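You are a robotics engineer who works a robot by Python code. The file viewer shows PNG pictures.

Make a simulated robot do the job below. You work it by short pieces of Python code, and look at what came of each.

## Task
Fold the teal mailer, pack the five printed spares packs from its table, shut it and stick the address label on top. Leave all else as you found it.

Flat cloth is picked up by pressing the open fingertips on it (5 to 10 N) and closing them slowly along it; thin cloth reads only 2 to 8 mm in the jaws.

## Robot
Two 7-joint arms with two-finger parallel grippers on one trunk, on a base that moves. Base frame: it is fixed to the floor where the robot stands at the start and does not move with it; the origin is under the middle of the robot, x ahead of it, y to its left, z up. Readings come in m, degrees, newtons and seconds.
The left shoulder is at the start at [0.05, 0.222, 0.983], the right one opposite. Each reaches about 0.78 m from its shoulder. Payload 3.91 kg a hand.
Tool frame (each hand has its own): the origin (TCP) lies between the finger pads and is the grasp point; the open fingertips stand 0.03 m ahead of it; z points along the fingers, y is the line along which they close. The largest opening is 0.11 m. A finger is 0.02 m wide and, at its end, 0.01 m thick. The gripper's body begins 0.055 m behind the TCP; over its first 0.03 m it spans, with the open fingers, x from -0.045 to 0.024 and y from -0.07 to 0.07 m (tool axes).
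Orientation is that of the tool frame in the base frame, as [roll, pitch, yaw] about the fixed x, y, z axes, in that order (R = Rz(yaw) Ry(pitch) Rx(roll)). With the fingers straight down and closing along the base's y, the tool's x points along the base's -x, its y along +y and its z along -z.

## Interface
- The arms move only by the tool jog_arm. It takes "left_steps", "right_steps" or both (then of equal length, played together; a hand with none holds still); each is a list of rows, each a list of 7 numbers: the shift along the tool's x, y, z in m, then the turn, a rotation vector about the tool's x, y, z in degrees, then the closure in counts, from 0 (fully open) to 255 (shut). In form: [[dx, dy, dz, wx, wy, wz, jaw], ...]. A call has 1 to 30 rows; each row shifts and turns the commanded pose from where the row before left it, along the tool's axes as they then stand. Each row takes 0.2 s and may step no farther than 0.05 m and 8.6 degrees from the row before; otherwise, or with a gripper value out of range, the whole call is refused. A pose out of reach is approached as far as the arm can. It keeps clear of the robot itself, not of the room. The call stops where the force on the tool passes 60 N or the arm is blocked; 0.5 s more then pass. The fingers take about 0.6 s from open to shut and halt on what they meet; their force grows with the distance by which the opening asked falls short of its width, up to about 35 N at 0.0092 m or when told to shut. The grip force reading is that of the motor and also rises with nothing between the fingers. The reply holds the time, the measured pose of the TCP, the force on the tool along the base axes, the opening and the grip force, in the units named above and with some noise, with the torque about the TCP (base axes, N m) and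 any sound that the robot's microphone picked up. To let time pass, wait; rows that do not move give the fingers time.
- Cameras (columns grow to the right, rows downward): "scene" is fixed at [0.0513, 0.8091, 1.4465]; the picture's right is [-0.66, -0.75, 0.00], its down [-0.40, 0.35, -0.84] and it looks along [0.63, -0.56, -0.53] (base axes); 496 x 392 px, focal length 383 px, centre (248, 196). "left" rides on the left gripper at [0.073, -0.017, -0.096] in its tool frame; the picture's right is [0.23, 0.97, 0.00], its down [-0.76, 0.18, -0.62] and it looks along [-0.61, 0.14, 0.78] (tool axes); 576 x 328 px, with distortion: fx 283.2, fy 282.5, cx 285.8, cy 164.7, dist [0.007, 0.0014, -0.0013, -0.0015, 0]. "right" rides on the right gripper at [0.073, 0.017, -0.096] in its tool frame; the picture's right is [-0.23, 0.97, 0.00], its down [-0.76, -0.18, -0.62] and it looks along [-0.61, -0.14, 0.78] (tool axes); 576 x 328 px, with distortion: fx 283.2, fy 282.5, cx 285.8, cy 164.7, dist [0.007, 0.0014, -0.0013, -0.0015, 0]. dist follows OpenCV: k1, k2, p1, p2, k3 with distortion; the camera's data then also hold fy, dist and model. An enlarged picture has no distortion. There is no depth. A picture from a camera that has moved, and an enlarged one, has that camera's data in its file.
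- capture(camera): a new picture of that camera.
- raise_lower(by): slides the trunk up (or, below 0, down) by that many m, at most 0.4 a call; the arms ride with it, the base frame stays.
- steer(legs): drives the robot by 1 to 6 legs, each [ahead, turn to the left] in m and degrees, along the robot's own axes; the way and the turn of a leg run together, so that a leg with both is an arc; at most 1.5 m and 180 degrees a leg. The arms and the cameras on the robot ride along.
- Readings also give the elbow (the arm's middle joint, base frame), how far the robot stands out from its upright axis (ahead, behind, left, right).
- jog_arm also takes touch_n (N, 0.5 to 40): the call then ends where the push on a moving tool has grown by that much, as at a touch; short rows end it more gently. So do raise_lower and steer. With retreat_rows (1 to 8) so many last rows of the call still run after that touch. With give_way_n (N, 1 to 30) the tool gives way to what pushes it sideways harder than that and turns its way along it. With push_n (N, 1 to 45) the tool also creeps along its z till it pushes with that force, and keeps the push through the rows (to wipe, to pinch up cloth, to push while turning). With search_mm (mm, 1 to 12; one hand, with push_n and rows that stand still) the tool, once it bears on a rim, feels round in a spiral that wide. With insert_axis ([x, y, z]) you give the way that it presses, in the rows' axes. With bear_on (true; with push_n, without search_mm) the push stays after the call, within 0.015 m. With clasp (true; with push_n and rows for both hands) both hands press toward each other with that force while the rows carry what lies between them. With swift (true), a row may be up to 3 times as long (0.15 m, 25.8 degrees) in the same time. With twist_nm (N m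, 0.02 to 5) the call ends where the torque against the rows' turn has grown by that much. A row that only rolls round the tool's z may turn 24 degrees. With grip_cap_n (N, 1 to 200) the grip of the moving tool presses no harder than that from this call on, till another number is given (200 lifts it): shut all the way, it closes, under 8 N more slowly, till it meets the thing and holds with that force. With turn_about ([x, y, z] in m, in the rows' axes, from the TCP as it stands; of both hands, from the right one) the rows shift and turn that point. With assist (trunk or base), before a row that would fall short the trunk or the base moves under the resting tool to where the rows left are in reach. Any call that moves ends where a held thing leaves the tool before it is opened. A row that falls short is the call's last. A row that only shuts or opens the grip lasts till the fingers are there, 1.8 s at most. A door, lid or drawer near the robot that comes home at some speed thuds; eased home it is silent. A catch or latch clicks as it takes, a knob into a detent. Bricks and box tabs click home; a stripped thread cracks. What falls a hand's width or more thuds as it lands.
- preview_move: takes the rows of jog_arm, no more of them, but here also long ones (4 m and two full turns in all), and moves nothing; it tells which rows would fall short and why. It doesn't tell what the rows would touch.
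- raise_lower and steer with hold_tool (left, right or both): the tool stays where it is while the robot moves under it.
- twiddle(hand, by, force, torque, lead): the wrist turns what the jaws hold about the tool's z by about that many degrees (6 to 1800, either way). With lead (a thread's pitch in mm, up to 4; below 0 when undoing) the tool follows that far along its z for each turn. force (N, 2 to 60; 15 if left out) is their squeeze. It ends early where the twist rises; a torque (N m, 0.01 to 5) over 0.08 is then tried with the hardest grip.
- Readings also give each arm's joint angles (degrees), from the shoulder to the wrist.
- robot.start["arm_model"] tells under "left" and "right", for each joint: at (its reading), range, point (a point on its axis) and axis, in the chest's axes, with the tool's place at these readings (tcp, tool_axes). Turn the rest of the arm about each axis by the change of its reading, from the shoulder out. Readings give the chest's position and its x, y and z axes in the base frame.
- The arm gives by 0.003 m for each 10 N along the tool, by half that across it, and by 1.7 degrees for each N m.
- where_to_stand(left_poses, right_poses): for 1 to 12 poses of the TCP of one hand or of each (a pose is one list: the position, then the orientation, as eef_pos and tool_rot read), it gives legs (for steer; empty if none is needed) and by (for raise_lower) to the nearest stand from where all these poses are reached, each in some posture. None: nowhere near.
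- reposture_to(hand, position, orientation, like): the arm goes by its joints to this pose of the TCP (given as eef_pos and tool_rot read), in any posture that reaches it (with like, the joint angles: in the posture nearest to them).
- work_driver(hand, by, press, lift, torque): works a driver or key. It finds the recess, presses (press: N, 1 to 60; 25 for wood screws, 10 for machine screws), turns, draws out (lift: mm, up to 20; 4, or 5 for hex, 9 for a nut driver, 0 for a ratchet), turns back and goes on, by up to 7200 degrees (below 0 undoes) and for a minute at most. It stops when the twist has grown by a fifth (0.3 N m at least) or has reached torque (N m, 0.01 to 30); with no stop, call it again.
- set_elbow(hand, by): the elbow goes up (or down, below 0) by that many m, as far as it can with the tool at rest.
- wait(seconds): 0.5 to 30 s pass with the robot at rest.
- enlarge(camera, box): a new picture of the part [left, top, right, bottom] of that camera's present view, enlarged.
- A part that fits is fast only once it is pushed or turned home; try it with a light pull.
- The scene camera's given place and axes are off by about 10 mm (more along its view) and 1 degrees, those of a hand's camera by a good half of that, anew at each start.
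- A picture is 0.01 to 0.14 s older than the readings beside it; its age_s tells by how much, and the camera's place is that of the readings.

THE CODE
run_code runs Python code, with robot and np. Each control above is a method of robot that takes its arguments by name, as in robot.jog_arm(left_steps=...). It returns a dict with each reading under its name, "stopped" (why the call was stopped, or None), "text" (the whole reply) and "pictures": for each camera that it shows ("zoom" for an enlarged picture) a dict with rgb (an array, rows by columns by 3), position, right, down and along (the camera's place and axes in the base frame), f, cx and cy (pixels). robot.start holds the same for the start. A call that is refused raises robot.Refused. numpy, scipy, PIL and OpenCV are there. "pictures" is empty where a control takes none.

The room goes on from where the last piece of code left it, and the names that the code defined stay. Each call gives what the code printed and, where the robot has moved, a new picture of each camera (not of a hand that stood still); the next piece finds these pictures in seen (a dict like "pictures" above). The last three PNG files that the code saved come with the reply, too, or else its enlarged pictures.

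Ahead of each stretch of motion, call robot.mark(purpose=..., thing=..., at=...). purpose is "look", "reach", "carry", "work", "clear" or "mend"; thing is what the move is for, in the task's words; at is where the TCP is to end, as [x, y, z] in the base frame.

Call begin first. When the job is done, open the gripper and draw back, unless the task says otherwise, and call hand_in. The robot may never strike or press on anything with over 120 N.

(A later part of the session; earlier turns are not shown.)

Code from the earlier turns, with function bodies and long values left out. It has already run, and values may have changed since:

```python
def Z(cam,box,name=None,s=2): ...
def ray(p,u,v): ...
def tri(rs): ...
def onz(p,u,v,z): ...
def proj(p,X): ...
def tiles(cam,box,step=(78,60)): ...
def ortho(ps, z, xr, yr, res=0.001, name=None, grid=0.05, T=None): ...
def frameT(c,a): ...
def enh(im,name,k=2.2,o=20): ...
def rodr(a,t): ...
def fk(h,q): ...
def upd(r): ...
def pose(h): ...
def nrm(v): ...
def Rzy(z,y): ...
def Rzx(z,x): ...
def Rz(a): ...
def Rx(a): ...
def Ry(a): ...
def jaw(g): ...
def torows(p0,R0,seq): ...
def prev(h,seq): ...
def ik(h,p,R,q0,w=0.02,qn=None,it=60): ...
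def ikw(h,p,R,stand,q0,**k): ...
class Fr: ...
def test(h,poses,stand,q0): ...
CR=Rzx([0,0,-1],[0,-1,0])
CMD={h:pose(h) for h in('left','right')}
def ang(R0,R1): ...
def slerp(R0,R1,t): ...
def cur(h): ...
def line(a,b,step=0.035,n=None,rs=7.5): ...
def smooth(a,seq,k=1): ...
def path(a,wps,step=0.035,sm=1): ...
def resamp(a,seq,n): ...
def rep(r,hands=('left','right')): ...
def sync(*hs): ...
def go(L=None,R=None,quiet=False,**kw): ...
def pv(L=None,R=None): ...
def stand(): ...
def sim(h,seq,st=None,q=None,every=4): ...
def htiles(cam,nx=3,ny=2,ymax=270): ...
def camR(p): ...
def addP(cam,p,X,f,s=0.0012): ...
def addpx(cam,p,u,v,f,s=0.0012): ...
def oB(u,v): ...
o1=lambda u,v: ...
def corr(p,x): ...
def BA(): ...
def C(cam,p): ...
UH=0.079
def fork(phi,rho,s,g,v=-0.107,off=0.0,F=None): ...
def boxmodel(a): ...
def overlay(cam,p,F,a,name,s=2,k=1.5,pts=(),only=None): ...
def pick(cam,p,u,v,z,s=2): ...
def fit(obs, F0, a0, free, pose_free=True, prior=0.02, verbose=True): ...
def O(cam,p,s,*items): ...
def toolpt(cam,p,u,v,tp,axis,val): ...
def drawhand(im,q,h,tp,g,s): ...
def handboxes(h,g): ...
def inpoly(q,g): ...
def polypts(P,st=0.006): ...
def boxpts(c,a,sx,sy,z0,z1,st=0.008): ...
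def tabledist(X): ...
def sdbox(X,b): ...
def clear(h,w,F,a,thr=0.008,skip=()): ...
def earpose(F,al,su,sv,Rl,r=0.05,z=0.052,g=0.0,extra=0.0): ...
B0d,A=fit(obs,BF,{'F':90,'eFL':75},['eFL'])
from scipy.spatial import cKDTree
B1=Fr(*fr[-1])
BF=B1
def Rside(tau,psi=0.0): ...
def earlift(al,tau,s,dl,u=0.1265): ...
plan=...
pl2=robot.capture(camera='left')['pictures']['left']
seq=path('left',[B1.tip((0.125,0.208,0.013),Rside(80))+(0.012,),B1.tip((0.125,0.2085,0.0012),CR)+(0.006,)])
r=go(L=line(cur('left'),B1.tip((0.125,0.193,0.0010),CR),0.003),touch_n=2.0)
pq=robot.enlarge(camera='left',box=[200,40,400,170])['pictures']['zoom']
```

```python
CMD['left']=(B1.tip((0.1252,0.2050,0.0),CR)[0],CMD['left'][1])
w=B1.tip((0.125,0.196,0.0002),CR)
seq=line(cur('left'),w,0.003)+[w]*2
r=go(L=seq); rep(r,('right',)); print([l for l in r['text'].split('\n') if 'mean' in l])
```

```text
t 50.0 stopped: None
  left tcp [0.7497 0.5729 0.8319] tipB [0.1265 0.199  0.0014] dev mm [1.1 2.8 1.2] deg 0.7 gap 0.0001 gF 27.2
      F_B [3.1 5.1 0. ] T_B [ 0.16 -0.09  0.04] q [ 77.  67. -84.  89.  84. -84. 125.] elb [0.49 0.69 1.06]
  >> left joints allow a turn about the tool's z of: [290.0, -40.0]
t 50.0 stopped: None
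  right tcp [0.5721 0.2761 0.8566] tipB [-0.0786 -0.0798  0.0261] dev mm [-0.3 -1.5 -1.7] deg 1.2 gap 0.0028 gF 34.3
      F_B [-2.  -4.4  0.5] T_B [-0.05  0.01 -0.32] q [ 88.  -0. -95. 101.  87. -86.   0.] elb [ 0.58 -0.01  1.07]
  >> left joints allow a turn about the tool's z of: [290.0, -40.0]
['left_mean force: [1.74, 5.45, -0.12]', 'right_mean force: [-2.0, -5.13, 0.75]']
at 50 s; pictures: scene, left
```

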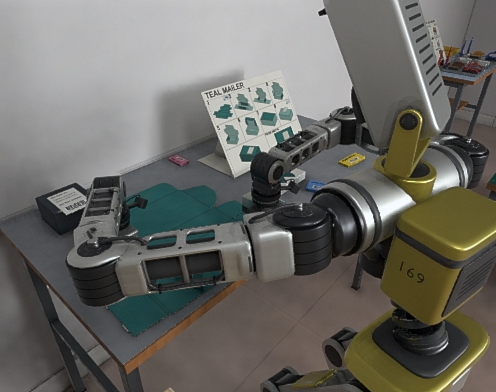

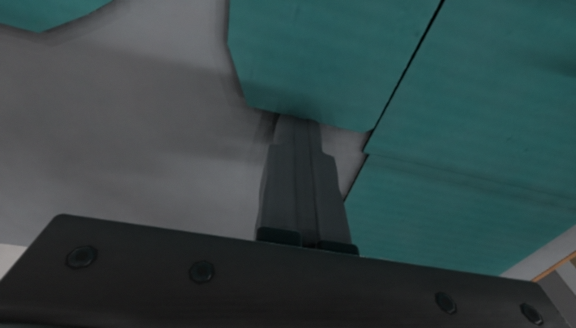

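```python
robot.mark(purpose='work',thing='teal mailer, lift the back wall by its ear',at=earlift(13,82,.0025,.008,u=0.125)[0].tolist())
seq=[earlift(*p,u=0.125) for p in [(1.5,90,.0019,.008),(4,90,.0019,.008),(7,89,.002,.008),(10,86,.002,.008),(13,82,.0025,.008)]]
r=go(L=seq); rep(r,('right',))
pq=robot.capture(camera='left')['pictures']['left']
overlay('left',pq,BF,dict(A,eBL=13),'a.png',k=2.2)
```

```text
t 51.5 stopped: None
  left tcp [0.749  0.5716 0.8457] tipB [0.1256 0.1934 0.0155] dev mm [ 0.5 -0.3  0.6] deg 0.3 gap 0.0001 gF 26.6
      F_B [-0.  -0.3  0.2] T_B [ 0.01 -0.    0.03] q [ 76.  69. -81.  88.  92. -82. 119.] elb [0.48 0.7  1.06]
  >> left joints allow a turn about the tool's z of: [290.0, -50.0]
t 51.5 stopped: None
  right tcp [0.5718 0.2776 0.8567] tipB [-0.0787 -0.0781  0.0262] dev mm [-0.6 -0.  -1.6] deg 0.9 gap 0.0028 gF 34.9
      F_B [-0.9  0.2  0. ] T_B [-0.02 -0.12 -0.08] q [ 88.  -0. -95. 101.  86. -86.  -0.] elb [ 0.57 -0.01  1.07]
  >> left joints allow a turn about the tool's z of: [290.0, -50.0]
at 51 s; pictures: scene, left, a.png
```

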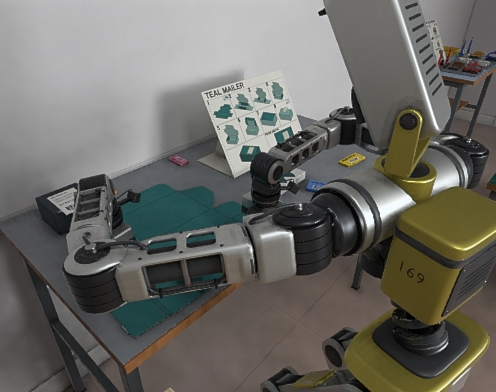

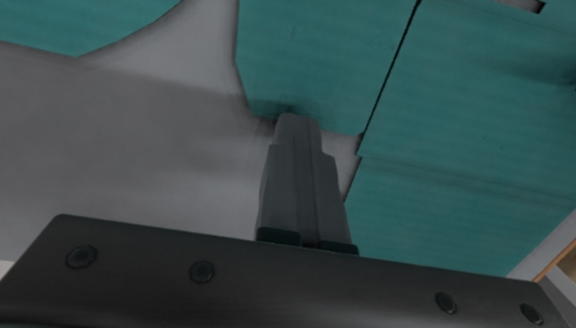

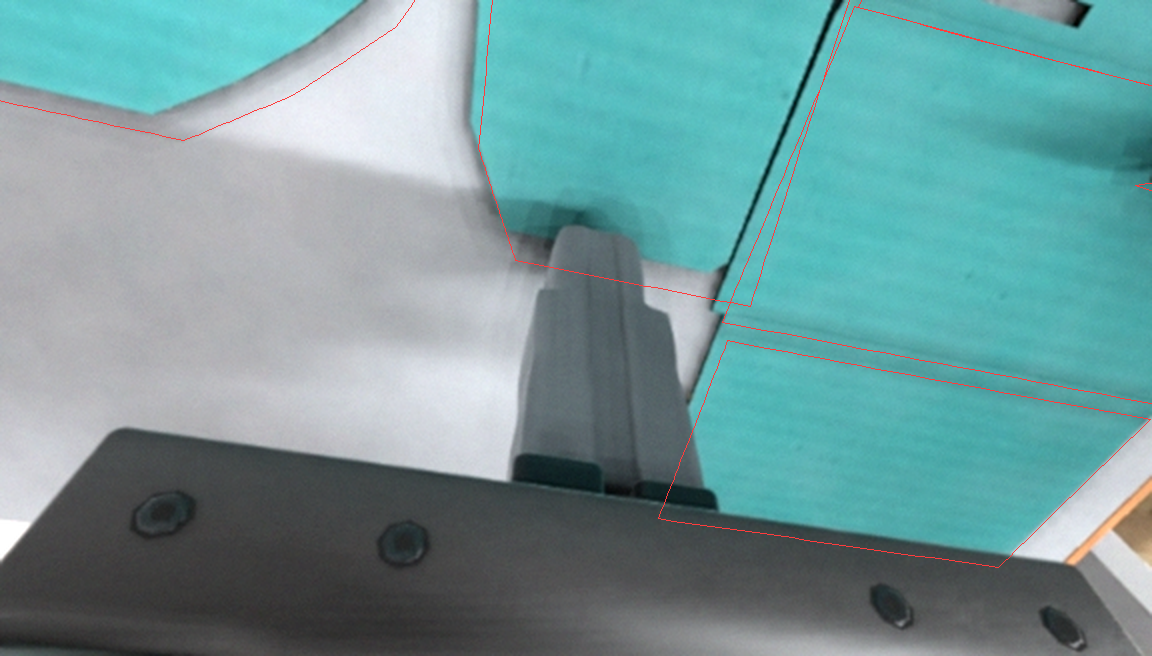

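```python
from scipy.optimize import minimize
def chain(h,om,rho=0.45,thr=59):
    Ls=np.array([.158,.083,.1545,.078]); W=np.array([.093,.031,.051,.017])*rho*9.81; k=np.array([.21,.21,.196,.19])
    def pts(a): return np.vstack([[0,h],np.array([0,h])+np.cumsum(np.stack([Ls*np.cos(a),Ls*np.sin(a)],1),0)])
    def E(a):
        P=pts(a); d=np.r_[np.radians(om)+a[0]-np.radians(thr),np.diff(a)]
        return 0.5*(k*d*d).sum()+(W*(P[1:,1]+P[:-1,1])/2).sum()+2000*(np.clip(-P[:,1],0,None)**2).sum()
    a=minimize(E,np.zeros(4),method='BFGS').x; return np.round(np.degrees(a)),np.round(pts(a)[1:].T,3)
for rho in (0.35,0.6):
  for om in (75,60,50):
    for h in (0.06,0.09,0.12):
        a,P=chain(h,om,rho); print(rho,om,h,a,P[0],P[1])
```

```text
0.35 75 0.06 [-17.  -9.  -1.   0.] [0.151 0.234 0.388 0.466] [ 0.015  0.002 -0.    -0.   ]
0.35 75 0.09 [-20. -14.  -5.  -1.] [0.148 0.229 0.383 0.461] [ 0.035  0.015  0.001 -0.   ]
0.35 75 0.12 [-22. -17. -10.  -6.] [0.146 0.225 0.377 0.455] [ 0.06   0.035  0.008 -0.   ]
0.35 60 0.06 [-12. -10.  -5.  -1.] [0.155 0.236 0.39  0.468] [ 0.027  0.013  0.001 -0.   ]
0.35 60 0.09 [-14. -13.  -9.  -6.] [0.153 0.234 0.387 0.464] [ 0.052  0.033  0.008 -0.   ]
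0.35 60 0.12 [-16. -17. -14. -11.] [0.152 0.231 0.381 0.458] [ 0.076  0.052  0.015 -0.   ]
0.35 50 0.06 [-8. -9. -7. -5.] [0.157 0.238 0.392 0.47 ] [ 0.038  0.025  0.006 -0.   ]
0.35 50 0.09 [-10. -13. -12. -10.] [0.156 0.237 0.388 0.465] [ 0.063  0.045  0.013 -0.   ]
0.35 50 0.12 [-12. -16. -17. -15.] [0.155 0.234 0.382 0.458] [ 0.087  0.064  0.02  -0.   ]
0.6 75 0.06 [-18.  -8.  -0.   0.] [0.15  0.233 0.387 0.465] [ 0.012 -0.    -0.    -0.   ]
0.6 75 0.09 [-23. -14.  -3.   0.] [0.145 0.226 0.38  0.458] [ 0.028  0.007 -0.    -0.   ]
0.6 75 0.12 [-27. -19.  -8.  -0.] [0.141 0.219 0.372 0.45 ] [ 0.048  0.021  0.    -0.   ]
0.6 60 0.06 [-15. -10.  -2.   0.] [0.153 0.234 0.389 0.467] [ 0.019  0.005 -0.    -0.   ]
0.6 60 0.09 [-19. -15.  -6.  -0.] [0.149 0.23  0.383 0.461] [ 0.038  0.017  0.    -0.   ]
0.6 60 0.12 [-21. -18. -11.  -5.] [0.147 0.226 0.378 0.455] [ 0.063  0.037  0.007 -0.   ]
0.6 50 0.06 [-12. -11.  -4.  -0.] [0.154 0.236 0.39  0.468] [ 0.026  0.011 -0.    -0.   ]
0.6 50 0.09 [-15. -15.  -9.  -4.] [0.153 0.233 0.386 0.464] [ 0.049  0.028  0.005 -0.   ]
0.6 50 0.12 [-17. -18. -14.  -9.] [0.151 0.23  0.38  0.457] [ 0.074  0.048  0.012 -0.   ]
at 51 s; pictures: none, as the robot has not moved
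```

```python
def rhold(F,om,h=0.0,du=0.0,v=-0.0782,g=0.0):
    Rw=Ry(-(90-om)); return F.tip(np.array([-UH+du,v,0.0015+h])+Rw@np.array([0.0005,0,0.0263]),Rw@CR,g)
def lcorner(F,u,v,z,tau,psi=0.0):
    Rl=Rside(tau,psi); return F.tip(np.array([u,v,z])-0.01*Rl[:,0],Rl,0.0)
Ls=path('left',[lcorner(B1,0.126,0.207,0.017,66,2)+(0.01,),lcorner(B1,0.128,0.211,0.0195,33,8)+(0.01,)])
Rs=[cur('right')]*2+[rhold(B1,90-30*s,0.10*s,0.008*s) for s in 0.5-0.5*np.cos(np.linspace(0,np.pi,10))[1:]]
print(len(Ls),len(Rs)); pv(Ls,Rs); sim('left',Ls); sim('right',Rs)
for w in Ls: print(clear('left',w,B1,A,0.012))
```

```text
9 11
11 rows: every row is in reach
   0 e=0.000 [ 75.  71. -80.  86.  96. -80. 115.] elb [0.47 0.7  1.06] d=0.46
   4 e=0.000 [ 69.  73. -77.  72. 117. -79.  92.] elb [0.46 0.71 1.05] d=0.50
   8 e=0.000 [ 61.  61. -73.  40. 141. -97.  66.] elb [0.5  0.68 1.01] d=0.56
   0 e=0.000 [ 88.  -0. -95. 100.  87. -86.  -1.] elb [ 0.57 -0.01  1.07] d=0.41
   4 e=0.000 [ 92.  -0. -94. 107.  83. -87.   5.] elb [ 0.57 -0.01  1.09] d=0.38
   8 e=0.000 [102.  -2. -91. 119.  75. -92.  20.] elb [ 0.57 -0.    1.14] d=0.33
   10 e=0.000 [104.  -3. -91. 121.  73. -93.  22.] elb [0.57 0.   1.15] d=0.32
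['tip+/eBL 12.0', 'tip-/eBL 12.0']
['tip+/table 10.9', 'tip-/table 10.9']
['tip+/table 9.8', 'tip-/table 9.8']
['tip+/table 8.5', 'tip-/table 8.5']
['tip+/table 6.8', 'tip-/table 6.8']
['tip+/table 5.2', 'tip-/table 5.2']
['tip+/table 4.0', 'tip-/table 4.0']
['tip+/table 3.2', 'tip-/table 3.2']
['tip+/table 2.7', 'tip-/table 2.7']
at 51 s; pictures: scene
```

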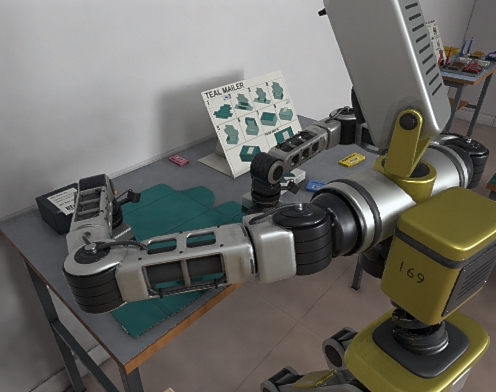

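```python
Ls=path('left',[lcorner(B1,0.127,0.207,0.017,66,3)+(0.01,),lcorner(B1,0.131,0.211,0.0195,33,9)+(0.01,)])
robot.mark(purpose='work',thing='teal mailer, raise it to get under the back wall',at=Rs[-1][0].tolist())
r=go(Ls,Rs)
pq=robot.capture(camera='left')['pictures']['left']
overlay('left',pq,BF,None,'a.png',k=2.2)
ps=robot.enlarge(camera='scene',box=[60,130,300,330])['pictures']['zoom']; overlay('scene',ps,BF,None,'c.png')
```

```text
t 54.0 stopped: None
  left tcp [0.7555 0.6142 0.8283] tipB [0.1321 0.2145 0.0114] dev mm [ 0.5 -1.9  0.4] deg 0.2 gap 0.0001 gF 26.7
      F_B [0.8 0.1 0.7] T_B [-0.03  0.01  0.  ] q [  61.   58.  -70.   35.  137. -100.   66.] elb [0.51 0.67 1.01]
  right tcp [0.5512 0.2758 0.9497] tipB [-0.0846 -0.0779  0.1233] dev mm [-1.   0.1 -1.3] deg 0.4 gap 0.0028 gF 35.5
      F_B [0.4 0.5 0.2] T_B [0.02 0.08 0.03] q [103.  -3. -91. 121.  72. -94.  22.] elb [0.57 0.   1.15]
  >> left joints allow a turn about the tool's z of: [240.0, -110.0] | right joints allow a turn about the tool's z of: [160.0, -200.0]
at 54 s; pictures: scene, right, left, a.png, c.png
```

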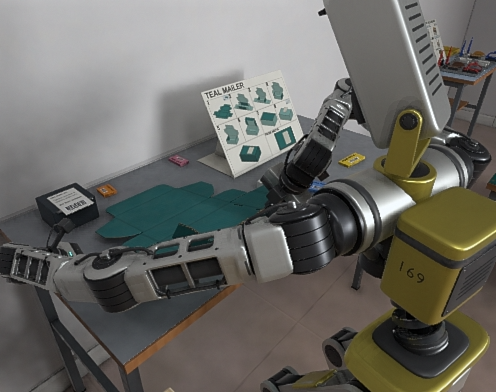

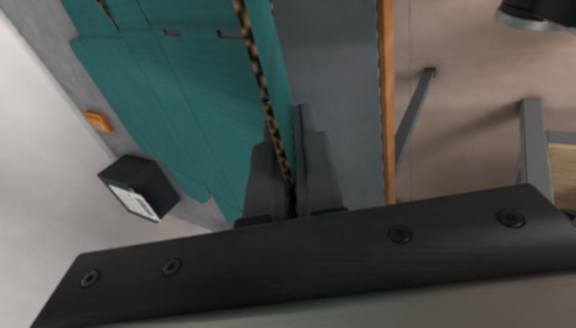

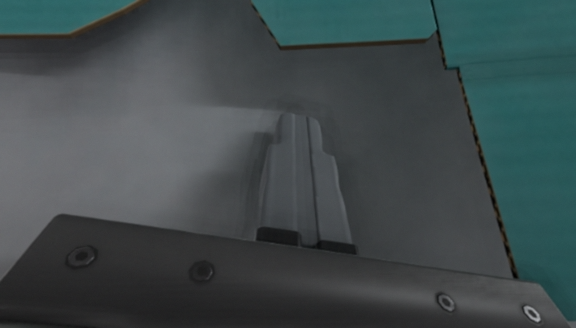

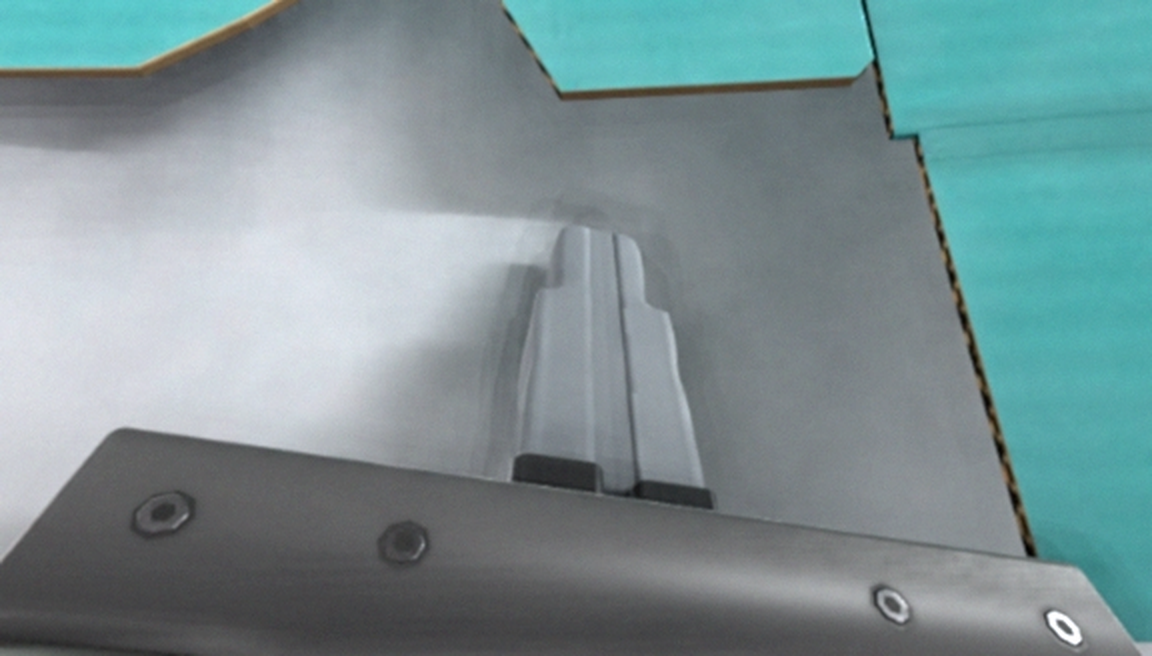

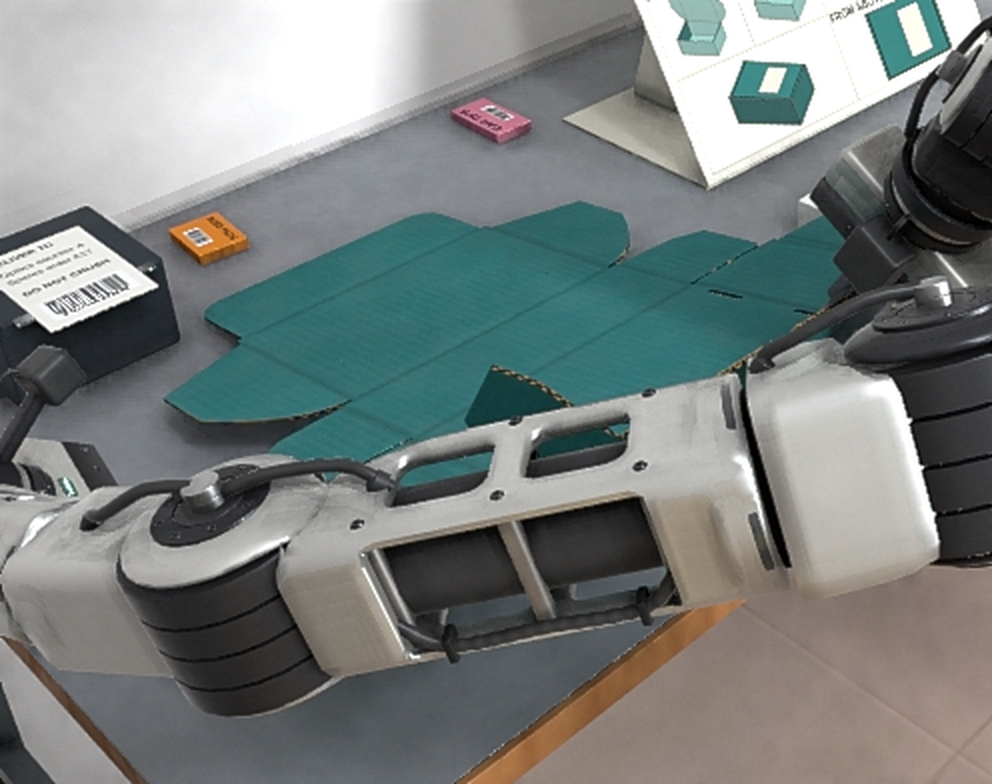

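```python
def onv(cam,p,u,v,F,val,ax=1,s=2):
    o,d=ray(C(cam,p),u/s,v/s); o=F.inv(o); d=d@F.R; return o+d*(val-o[ax])/d[ax]
for nm,uv,val in [('ear back',(561,96),.194),('ear front',(852,83),.194),('spine',(891,137),.2065),('wing',(145,72),.1855),('inner edge',(1030,550),.28)]:
    print(nm,onv('left',pq,*uv,B1,val),onv('left',pq,*uv,B1,val-0.004))
def backpush(F,phi,r,v,tau,psi):
    f=np.radians(phi); w=np.array([np.cos(f),0,np.sin(f)]); n=np.array([np.sin(f),0,-np.cos(f)]); Rl=Rside(tau,psi)
    sup=0.01*(abs(n@Rl[:,0])+abs(n@Rl[:,1]))
    return F.tip(np.array([UH,v,0.0015])+r*w+(0.0015+sup)*n,Rl,0.0)
tab=np.array([ # phi, r, v(tip centre), tau, psi, omega(front wall)
[32,.066,.127,19,6,90],[45,.068,.126,14,8,90],[60,.069,.124,12,14,90],[75,.069,.116,11,17,90],[85,.068,.113,11,16,88],[100,.066,.113,12,12,74],[115,.064,.113,14,7,62],[130,.062,.113,17,3,58],[145,.061,.113,20,0,58],[156,.06,.113,22,0,58]])
def bp(phi,F=None):
    t=[np.interp(phi,tab[:,0],tab[:,i]) for i in range(1,6)]; return backpush(F or B1,phi,*t[:4]),t[4]
seq=[]
for phi in [32,38,45,52,60,68,76,84,92,100,108,116,124,132,140,148,156]:
    w,om=bp(phi); seq.append(w); a=dict(A,F=om,B=phi,lid=min(-5*np.cos(np.radians(phi)),124-phi))
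    print(phi,B1.inv(w[0]+0.03*w[1][:,2]),clear('left',w,B1,a,0.004),clear('right',rhold(B1,om),B1,a,0.01,skip=('F','eFR')))
sim('left',seq,every=2)
```

```text
ear back [0.1462 0.194  0.048 ] [0.1453 0.19   0.0432]
ear front [0.0901 0.194  0.0603] [0.0863 0.19   0.0561]
spine [0.0848 0.2065 0.0612] [0.0799 0.2025 0.0563]
wing [0.2287 0.1855 0.0314] [0.2317 0.1815 0.0263]
inner edge [0.0832 0.28   0.0675] [0.1211 0.276  0.1022]
32 [0.1429 0.127  0.0238] ['tip+/B 3.6', 'tip+/eBL -3.7', 'fin+/eBL -8.6', 'tip-/eBL -0.2', 'fin-/eBL -1.6'] []
38 [0.1412 0.1265 0.0306] ['tip+/B 3.6', 'tip+/eBL -1.7', 'fin+/eBL -7.8', 'tip-/eBL 1.9', 'fin-/eBL 1.8'] []
45 [0.1381 0.126  0.0386] ['tip+/B 3.7', 'tip+/eBL -1.5', 'fin+/eBL -5.4'] []
52 [0.1334 0.1251 0.0459] ['tip+/B 3.5', 'tip+/eBL 0.2', 'fin+/eBL -3.0'] []
60 [0.1267 0.124  0.0536] ['tip+/B 3.2', 'tip+/eBL 0.8', 'fin+/eBL -1.1'] []
68 [0.1184 0.1197 0.06  ] ['tip+/B 0.3', 'tip+/eBL 0.2', 'fin+/eBL 0.7'] []
76 [0.109  0.1157 0.065 ] ['tip+/B 0.8', 'tip+/eBL 0.8', 'fin+/eBL 2.4'] []
84 [0.0987 0.1133 0.0679] ['tip+/B 0.4', 'tip+/eBL 1.5', 'fin+/eBL 2.7'] []
92 [0.088  0.113  0.0689] ['tip+/B 0.2', 'tip+/eBL 0.9', 'fin+/eBL 2.2'] []
100 [0.0798 0.113  0.0687] ['tip+/B 0.8', 'tip+/eBL 0.8', 'fin+/eBL 2.0'] []
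108 [0.0718 0.113  0.0674] ['tip+/B 0.7', 'tip+/eBL 0.7', 'fin+/eBL 2.0'] []
116 [0.064  0.113  0.0652] ['tip+/B 0.8', 'tip+/eBL 0.7', 'fin+/eBL 2.3'] []
124 [0.0563 0.113  0.0619] ['tip+/B 0.8', 'tip+/eBL 0.8', 'fin+/eBL 2.0'] []
132 [0.0489 0.113  0.0577] ['tip+/B 0.9', 'tip+/eBL 0.8', 'fin+/eBL 3.0'] []
140 [0.0417 0.113  0.0525] ['tip+/B 0.9', 'tip+/eBL 0.9'] []
148 [0.0353 0.113  0.0462] ['tip+/B 1.0', 'tip+/eBL 1.1', 'rail/wL 2.6'] []
156 [0.0299 0.113  0.0387] ['tip+/B 1.0', 'tip+/eBL 1.1', 'rail/wL 2.9'] []
   0 e=0.000 [ 54.  56. -64.  46. 149. -91.  72.] elb [0.5  0.66 0.98] d=0.55
   2 e=0.000 [ 54.  55. -63.  43. 152. -96.  71.] elb [0.51 0.66 0.98] d=0.56
   4 e=0.000 [  57.   53.  -64.   40.  151. -103.   70.] elb [0.52 0.65 0.98] d=0.56
   6 e=0.000 [  55.   56.  -63.   48.  153. -102.   72.] elb [0.51 0.66 0.99] d=0.55
   8 e=0.000 [ 46.  63. -56.  62. 153. -94.  75.] elb [0.47 0.69 0.99] d=0.52
   10 e=0.000 [ 35.  69. -46.  73. 153. -85.  77.] elb [0.44 0.7  0.99] d=0.49
   12 e=0.000 [ 22.  74. -36.  83. 153. -76.  78.] elb [0.41 0.72 1.  ] d=0.46
   14 e=0.000 [  7.  78. -26.  91. 153. -69.  78.] elb [0.39 0.73 1.02] d=0.44
   16 e=0.000 [ -0.  81. -22.  95. 153. -64.  77.] elb [0.38 0.73 1.03] d=0.43
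at 54 s; pictures: none, as the robot has not moved
```

```python
tab[:,4]=[7,9,14,17,18,18,18,18,18,18]
Lin=path('left',[B1.tip((0.139,0.185,0.017),Rside(24,8))+(0.018,),bp(30)[0]+(0.018,)])
robot.mark(purpose='reach',thing='teal mailer, under the back wall',at=Lin[-1][0].tolist())
ss_=0.5+0.5*np.cos(np.linspace(0,np.pi,12))[1:]
Rs=[cur('right')]*(len(Lin)-1)+[rhold(B1,90-30*s,0.10*s-0.0003,0.008*s) for s in ss_]
Ls=Lin+[bp(p)[0] for p in np.linspace(30,40,len(Rs)-len(Lin))]
for w in Lin: print(clear('left',w,B1,None,0.008))
pv(Ls,Rs)
r=go(Ls,Rs)
pq=robot.capture(camera='left')['pictures']['left']
overlay('left',pq,BF,dict(A,B=40,eBL=10),'a.png',k=2.2)
ps=robot.enlarge(camera='scene',box=[60,100,310,330])['pictures']['zoom']; overlay('scene',ps,BF,dict(A,B=40),'c.png')
pz=robot.capture(camera='right')['pictures']['right'];overlay('right',pz,BF,dict(A,B=40),'b.png')
```

```text
['tip+/table 5.2', 'tip-/table 5.2']
['tip+/table 7.5', 'tip-/table 7.5']
[]
[]
['motor/table 7.8']
['motor/table 6.8']
16 rows: every row is in reach
t 57.6 stopped: None
  left tcp [0.773  0.5306 0.8421] tipB [0.1412 0.1259 0.0331] dev mm [ 0.9 -0.5  0.5] deg 0.7 gap 0.0001 gF 27.1
      F_B [ 1.1  1.8 -4. ] T_B [ 0.09 -0.07  0.01] q [ 53.  53. -58.  41. 146. -97.  72.] elb [0.51 0.65 0.97]
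  right tcp [0.5731 0.2785 0.8599] tipB [-0.0769 -0.0766  0.0294] dev mm [0.7 0.9 1.9] deg 2.2 gap 0.0028 gF 35.0
      F_B [-0.4 -1.3  4.9] T_B [ 0.7  -0.71 -0.14] q [ 88.   1. -95. 102.  86. -84.   0.] elb [ 0.57 -0.02  1.07]
  >> left joints allow a turn about the tool's z of: [250.0, -100.0] | right joints allow a turn about the tool's z of: [170.0, -170.0]
at 58 s; pictures: scene, right, left, a.png, c.png, b.png
```

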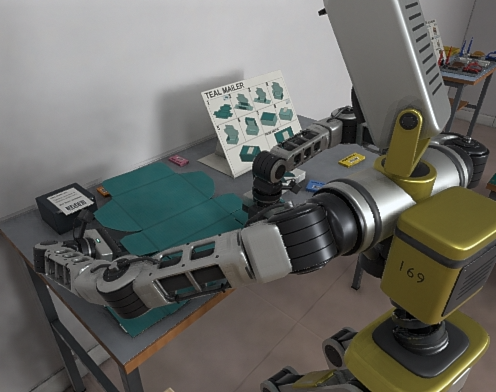

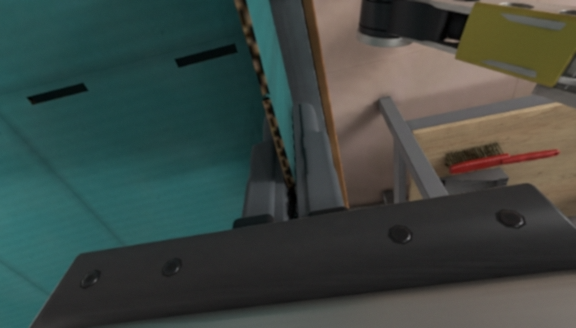

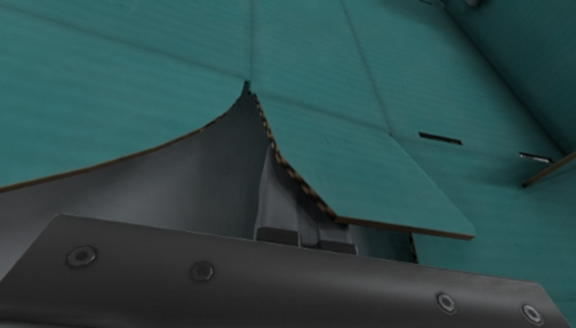

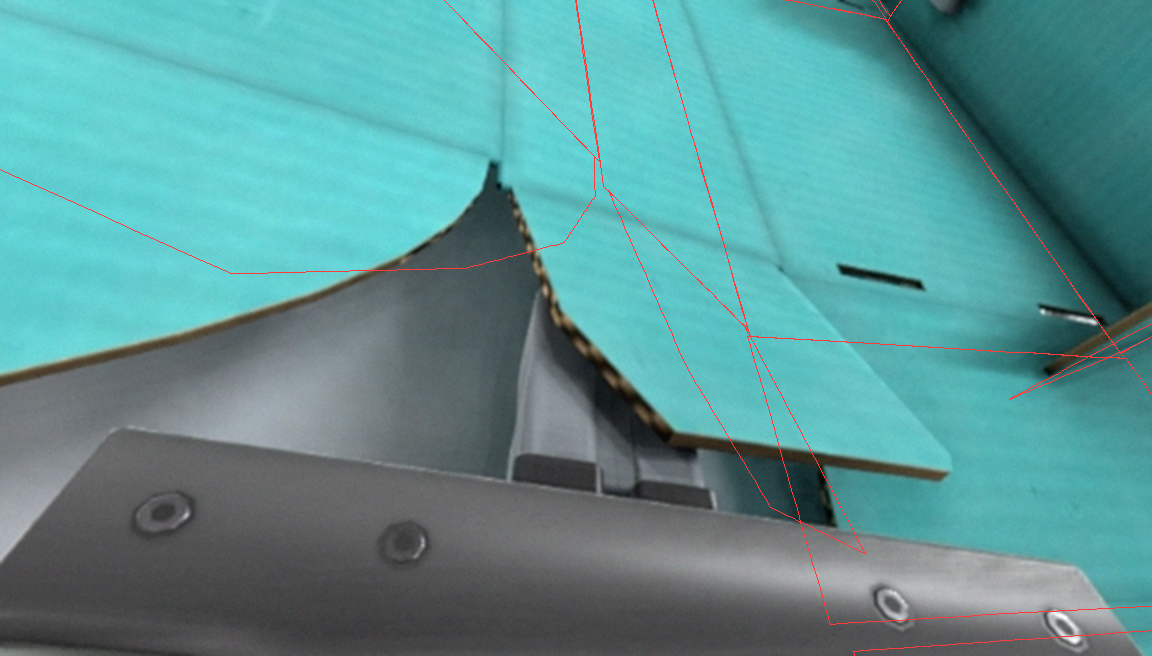

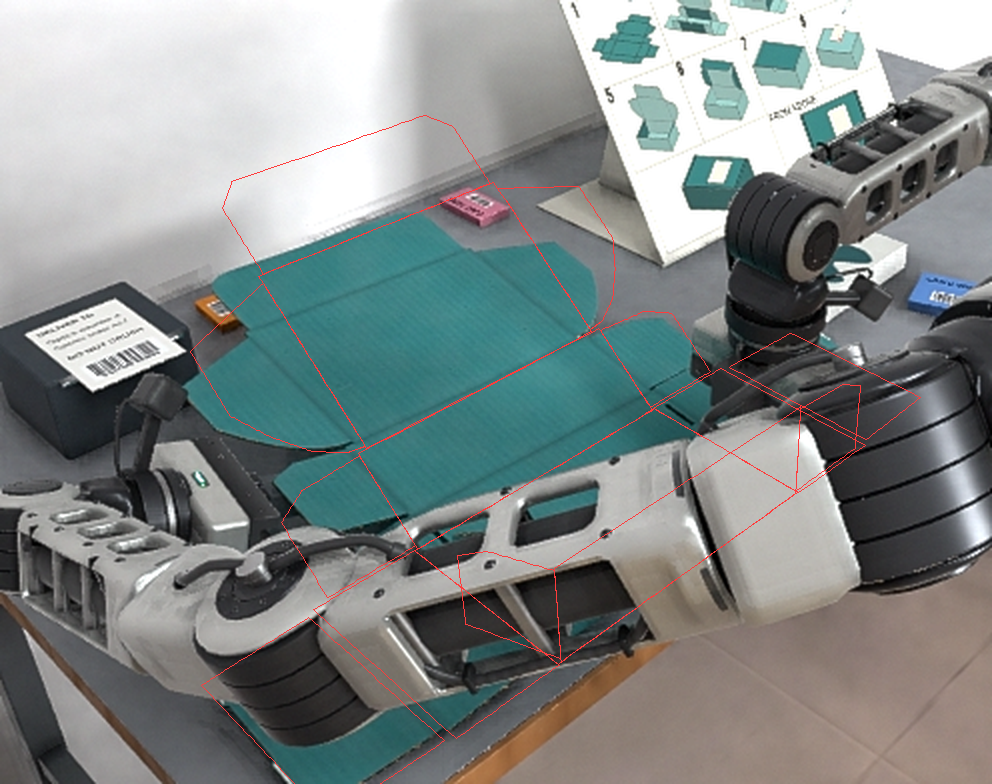

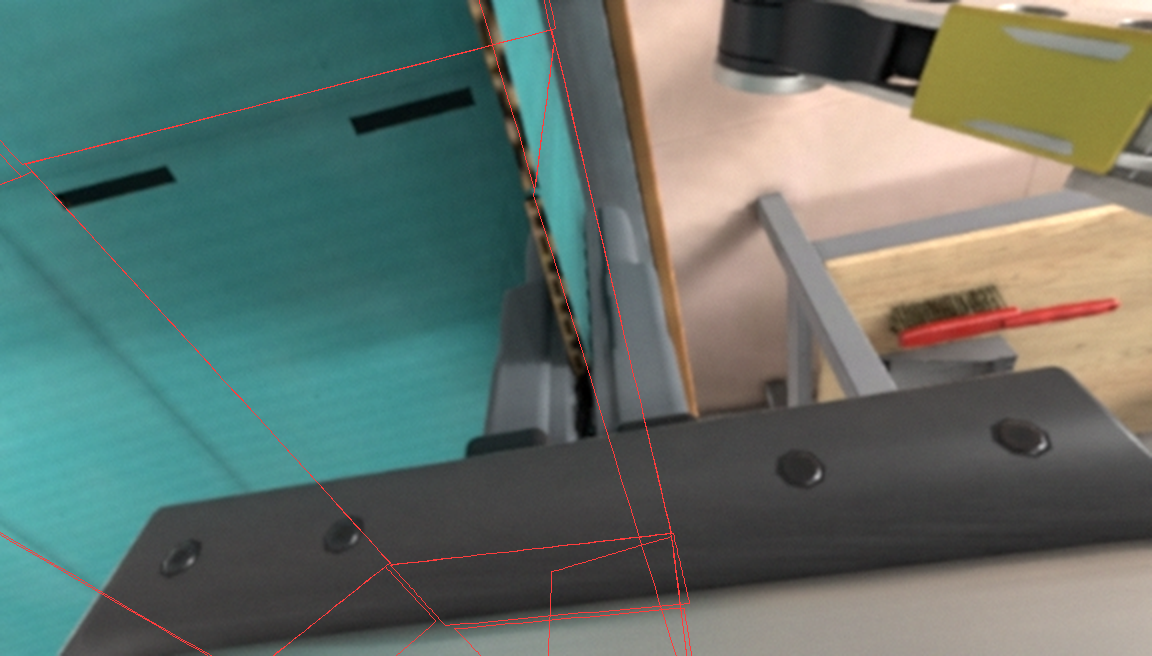

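```python
def bpz(phi,dz):
    w=bp(phi)[0]; return (w[0]+[0,0,dz],w[1],w[2])
Ls=[bpz(p,np.interp(p,[40,55,75,95],[0.002,0.008,0.006,0.002])) for p in [45,51,57,63,69,75,81,87,92]]
robot.mark(purpose='work',thing='teal mailer, fold the back wall',at=Ls[-1][0].tolist())
r=go(L=Ls); rep(r,('right',))
pq=robot.capture(camera='left')['pictures']['left']
overlay('left',pq,BF,dict(A,B=92),'a.png',k=2.2)
ps=robot.enlarge(camera='scene',box=[60,100,310,330])['pictures']['zoom']; overlay('scene',ps,BF,dict(A,B=92),'c.png')
pz=robot.capture(camera='right')['pictures']['right'];overlay('right',pz,BF,dict(A,B=92),'b.png')
```

```text
t 59.8 stopped: None
  left tcp [0.7273 0.5133 0.8789] tipB [0.0895 0.1135 0.0723] dev mm [1.2 0.7 0.9] deg 0.6 gap 0.0001 gF 27.5
      F_B [ 5.   3.4 -2.3] T_B [ 0.05 -0.    0.05] q [  49.   59.  -55.   57.  150. -100.   75.] elb [0.49 0.67 0.98]
  >> left joints allow a turn about the tool's z of: [260.0, -100.0]
t 59.8 stopped: None
  right tcp [0.572  0.2767 0.8586] tipB [-0.0786 -0.0789  0.0281] dev mm [-0.4 -0.9  0.6] deg 0.8 gap 0.0027 gF 34.8
      F_B [-5.3 -4.4  5.1] T_B [ 0.11 -0.29  0.09] q [ 88.   0. -95. 101.  86. -85.  -0.] elb [ 0.57 -0.01  1.07]
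  >> left joints allow a turn about the tool's z of: [260.0, -100.0]
at 60 s; pictures: scene, left, a.png, c.png, b.png
```

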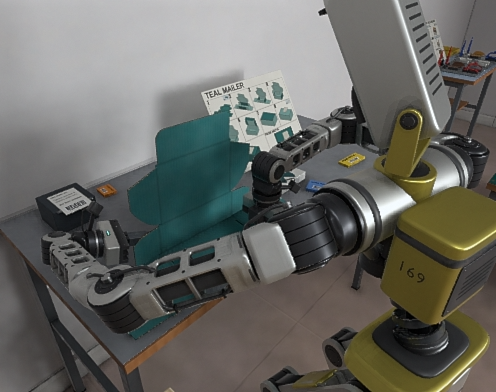

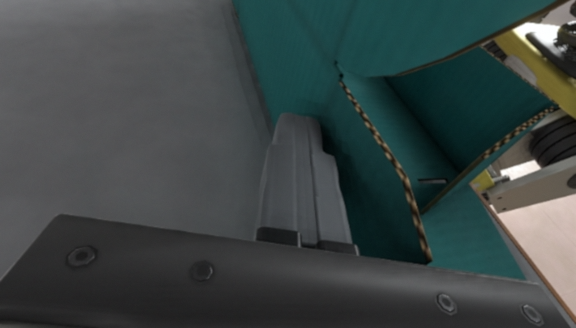

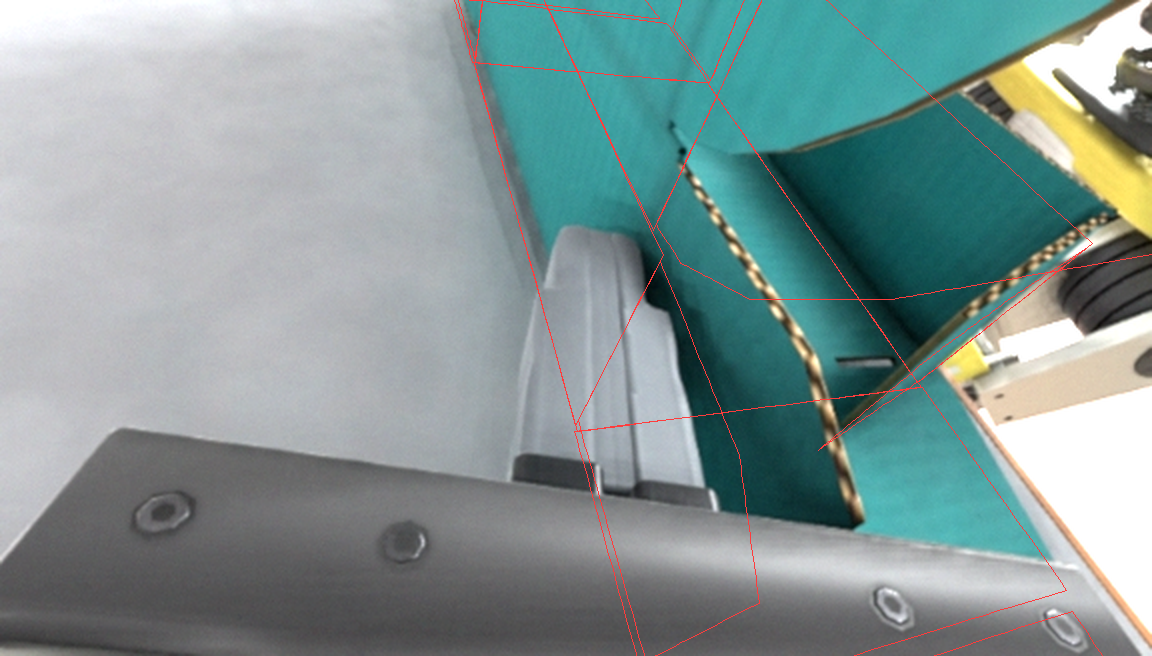

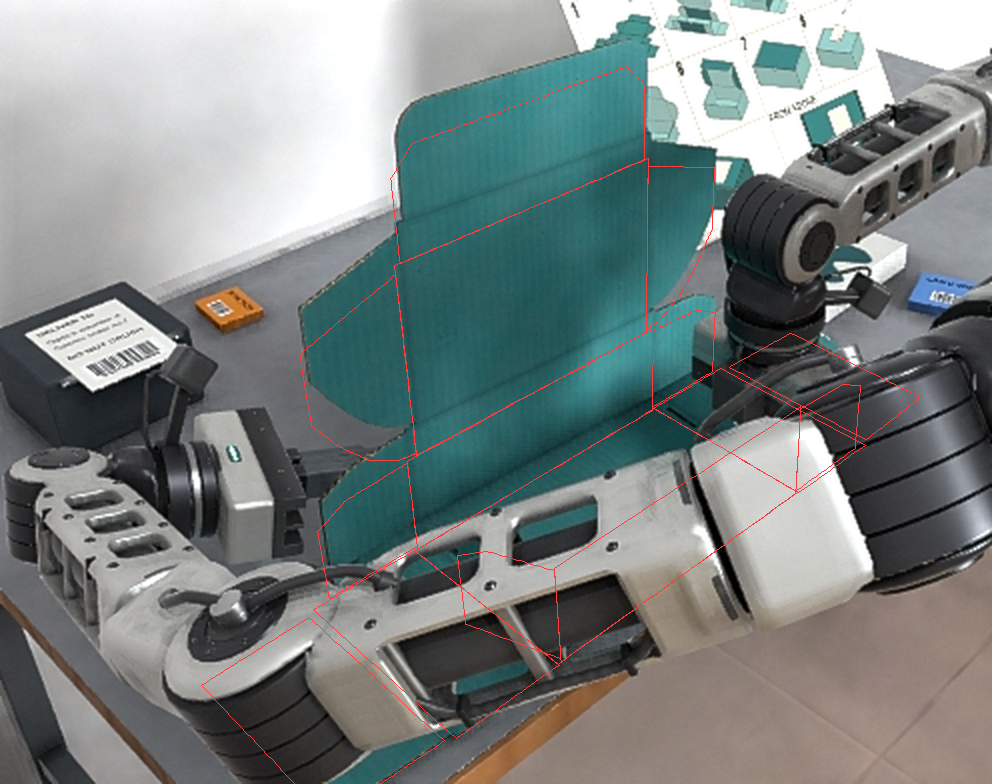

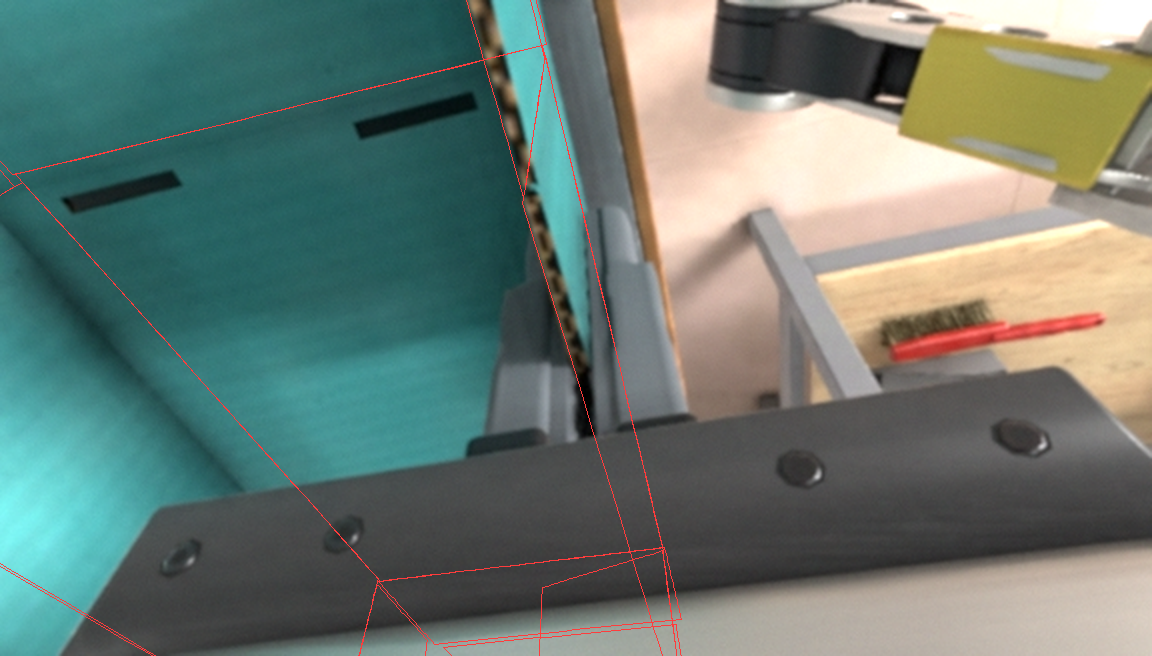

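```python
tab=np.array([[92,.069,.113,11,18,90],[98,.060,.113,12,18,84],[106,.053,.113,13,18,72],[116,.053,.113,15,18,60],[126,.054,.113,17,18,53],[140,.055,.113,20,18,52],[154,.057,.113,23,18,52]])
Ls=[];Rs=[]
for phi in [95,99,103,107,112,117,122,128,134,140,146,151,154]:
    w,om=bp(phi); Ls.append(w); Rs.append(rhold(B1,om))
    for lid in np.arange(0,-60,-3):
        a=dict(A,F=om,B=phi,lid=lid)
        if not clear('right',Rs[-1],B1,a,0.0,skip=('F','eFR','base','oR')): break
    print(phi,om,'lid',lid,B1.inv(w[0]+0.03*w[1][:,2]),clear('left',w,B1,a,0.004))
pv(Ls,Rs); sim('left',Ls,every=3); sim('right',Rs,every=6)
a=dict(A,F=52,B=154,lid=-24); Mm=boxmodel(a); print(cKDTree(polypts(Mm['eFL'])).query(np.vstack([polypts(Mm[k]) for k in('wL','lid','eBL')]))[0].min())
```

```text
95 87.0 lid 0 [0.0846 0.113  0.0667] ['tip+/B 0.6', 'tip+/eBL 0.6']
99 82.5 lid 0 [0.0814 0.113  0.0617] ['tip+/B 0.6', 'tip+/eBL 0.6']
103 76.5 lid 0 [0.0785 0.113  0.0585] ['tip+/B 0.7', 'tip+/eBL 0.6']
107 70.8 lid 0 [0.0757 0.113  0.0559] ['tip+/B 0.7', 'tip+/eBL 0.6']
112 64.8 lid 0 [0.0714 0.113  0.0556] ['tip+/B 0.5', 'tip+/eBL 0.5']
117 59.3 lid 0 [0.067 0.113 0.055] ['tip+/B 0.6', 'tip+/eBL 0.5']
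122 55.8 lid 0 [0.0624 0.113  0.0543] ['tip+/B 0.5', 'tip+/eBL 0.4']
128 52.857142857142854 lid 0 [0.0568 0.113  0.0529] ['tip+/B 0.4', 'tip+/eBL 0.3']
134 52.42857142857143 lid 0 [0.0513 0.113  0.0506] ['tip+/B 0.3', 'tip+/eBL 0.2']
140 52.0 lid 0 [0.046  0.113  0.0477] ['tip+/B 0.1', 'tip+/eBL 0.2']
146 52.0 lid -6 [0.0405 0.113  0.0443] ['tip+/B 0.1', 'tip+/eBL 0.1']
151 52.0 lid -15 [0.0361 0.113  0.0408] ['tip+/B 0.0', 'tip+/eBL 0.0']
154 52.0 lid -18 [0.0336 0.113  0.0385] ['tip+/B 0.2', 'tip+/eBL 0.2']
13 rows: every row is in reach
   0 e=0.000 [ 48.  60. -55.  58. 150. -99.  75.] elb [0.48 0.68 0.98] d=0.53
   3 e=0.000 [ 46.  61. -55.  61. 150. -97.  74.] elb [0.48 0.68 0.98] d=0.53
   6 e=0.000 [ 44.  65. -55.  68. 149. -93.  74.] elb [0.46 0.69 0.99] d=0.51
   9 e=0.000 [ 42.  69. -56.  75. 148. -88.  75.] elb [0.45 0.7  1.  ] d=0.49
   12 e=0.000 [ 41.  72. -56.  80. 146. -85.  74.] elb [0.44 0.71 1.01] d=0.48
   0 e=0.000 [ 89.  -0. -96. 103.  84. -85.   2.] elb [ 0.57 -0.01  1.07] d=0.40
   6 e=0.000 [  94.   -8. -108.  123.   53.  -91.   33.] elb [0.57 0.03 1.1 ] d=0.32
   12 e=0.000 [  94.  -10. -110.  124.   50.  -93.   37.] elb [0.57 0.04 1.09] d=0.31
0.014904608007587892
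at 60 s; pictures: scene
```

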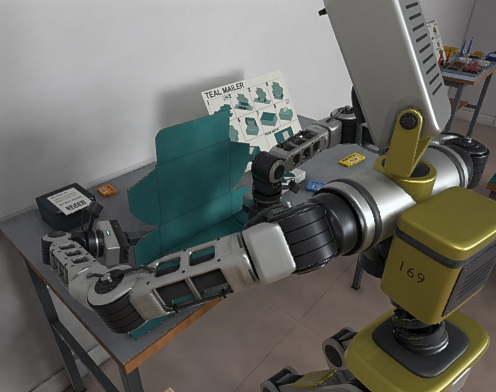

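```python
w=backpush(B1,158,0.058,0.113,23,18); Ls.append(w); Rs.append(Rs[-1])
robot.mark(purpose='work',thing='teal mailer, fold the back wall',at=Ls[-1][0].tolist())
r=go(Ls+[Ls[-1]]*2,Rs)
a=dict(A,F=52,B=158,lid=-22)
pq=robot.capture(camera='left')['pictures']['left']
overlay('left',pq,BF,a,'a.png',k=2.2)
ps=robot.enlarge(camera='scene',box=[60,100,310,330])['pictures']['zoom']; overlay('scene',ps,BF,a,'c.png')
pz=robot.capture(camera='right')['pictures']['right'];overlay('right',pz,BF,a,'b.png')
```

```text
t 63.1 stopped: None
  left tcp [0.6716 0.5091 0.8508] tipB [0.0345 0.1164 0.0384] dev mm [3.4 3.8 3.2] deg 1.2 gap 0.0001 gF 27.4
      F_B [10.7  8.1  3.2] T_B [ 0.1  -0.19  0.12] q [ 41.  73. -58.  80. 147. -84.  73.] elb [0.43 0.71 1.01]
  right tcp [0.5336 0.2711 0.8461] tipB [-0.0996 -0.0806  0.0217] dev mm [-4.1 -3.2 -0.5] deg 1.8 gap 0.0031 gF 34.9
      F_B [-8.2 -7.6  3.3] T_B [0.06 0.34 0.91] q [  94.   -9. -110.  125.   50.  -92.   36.] elb [0.57 0.04 1.1 ]
  >> left joints allow a turn about the tool's z of: [260.0, -100.0] | right joints allow a turn about the tool's z of: [160.0, -110.0]
at 63 s; pictures: scene, right, left, a.png, c.png, b.png
```

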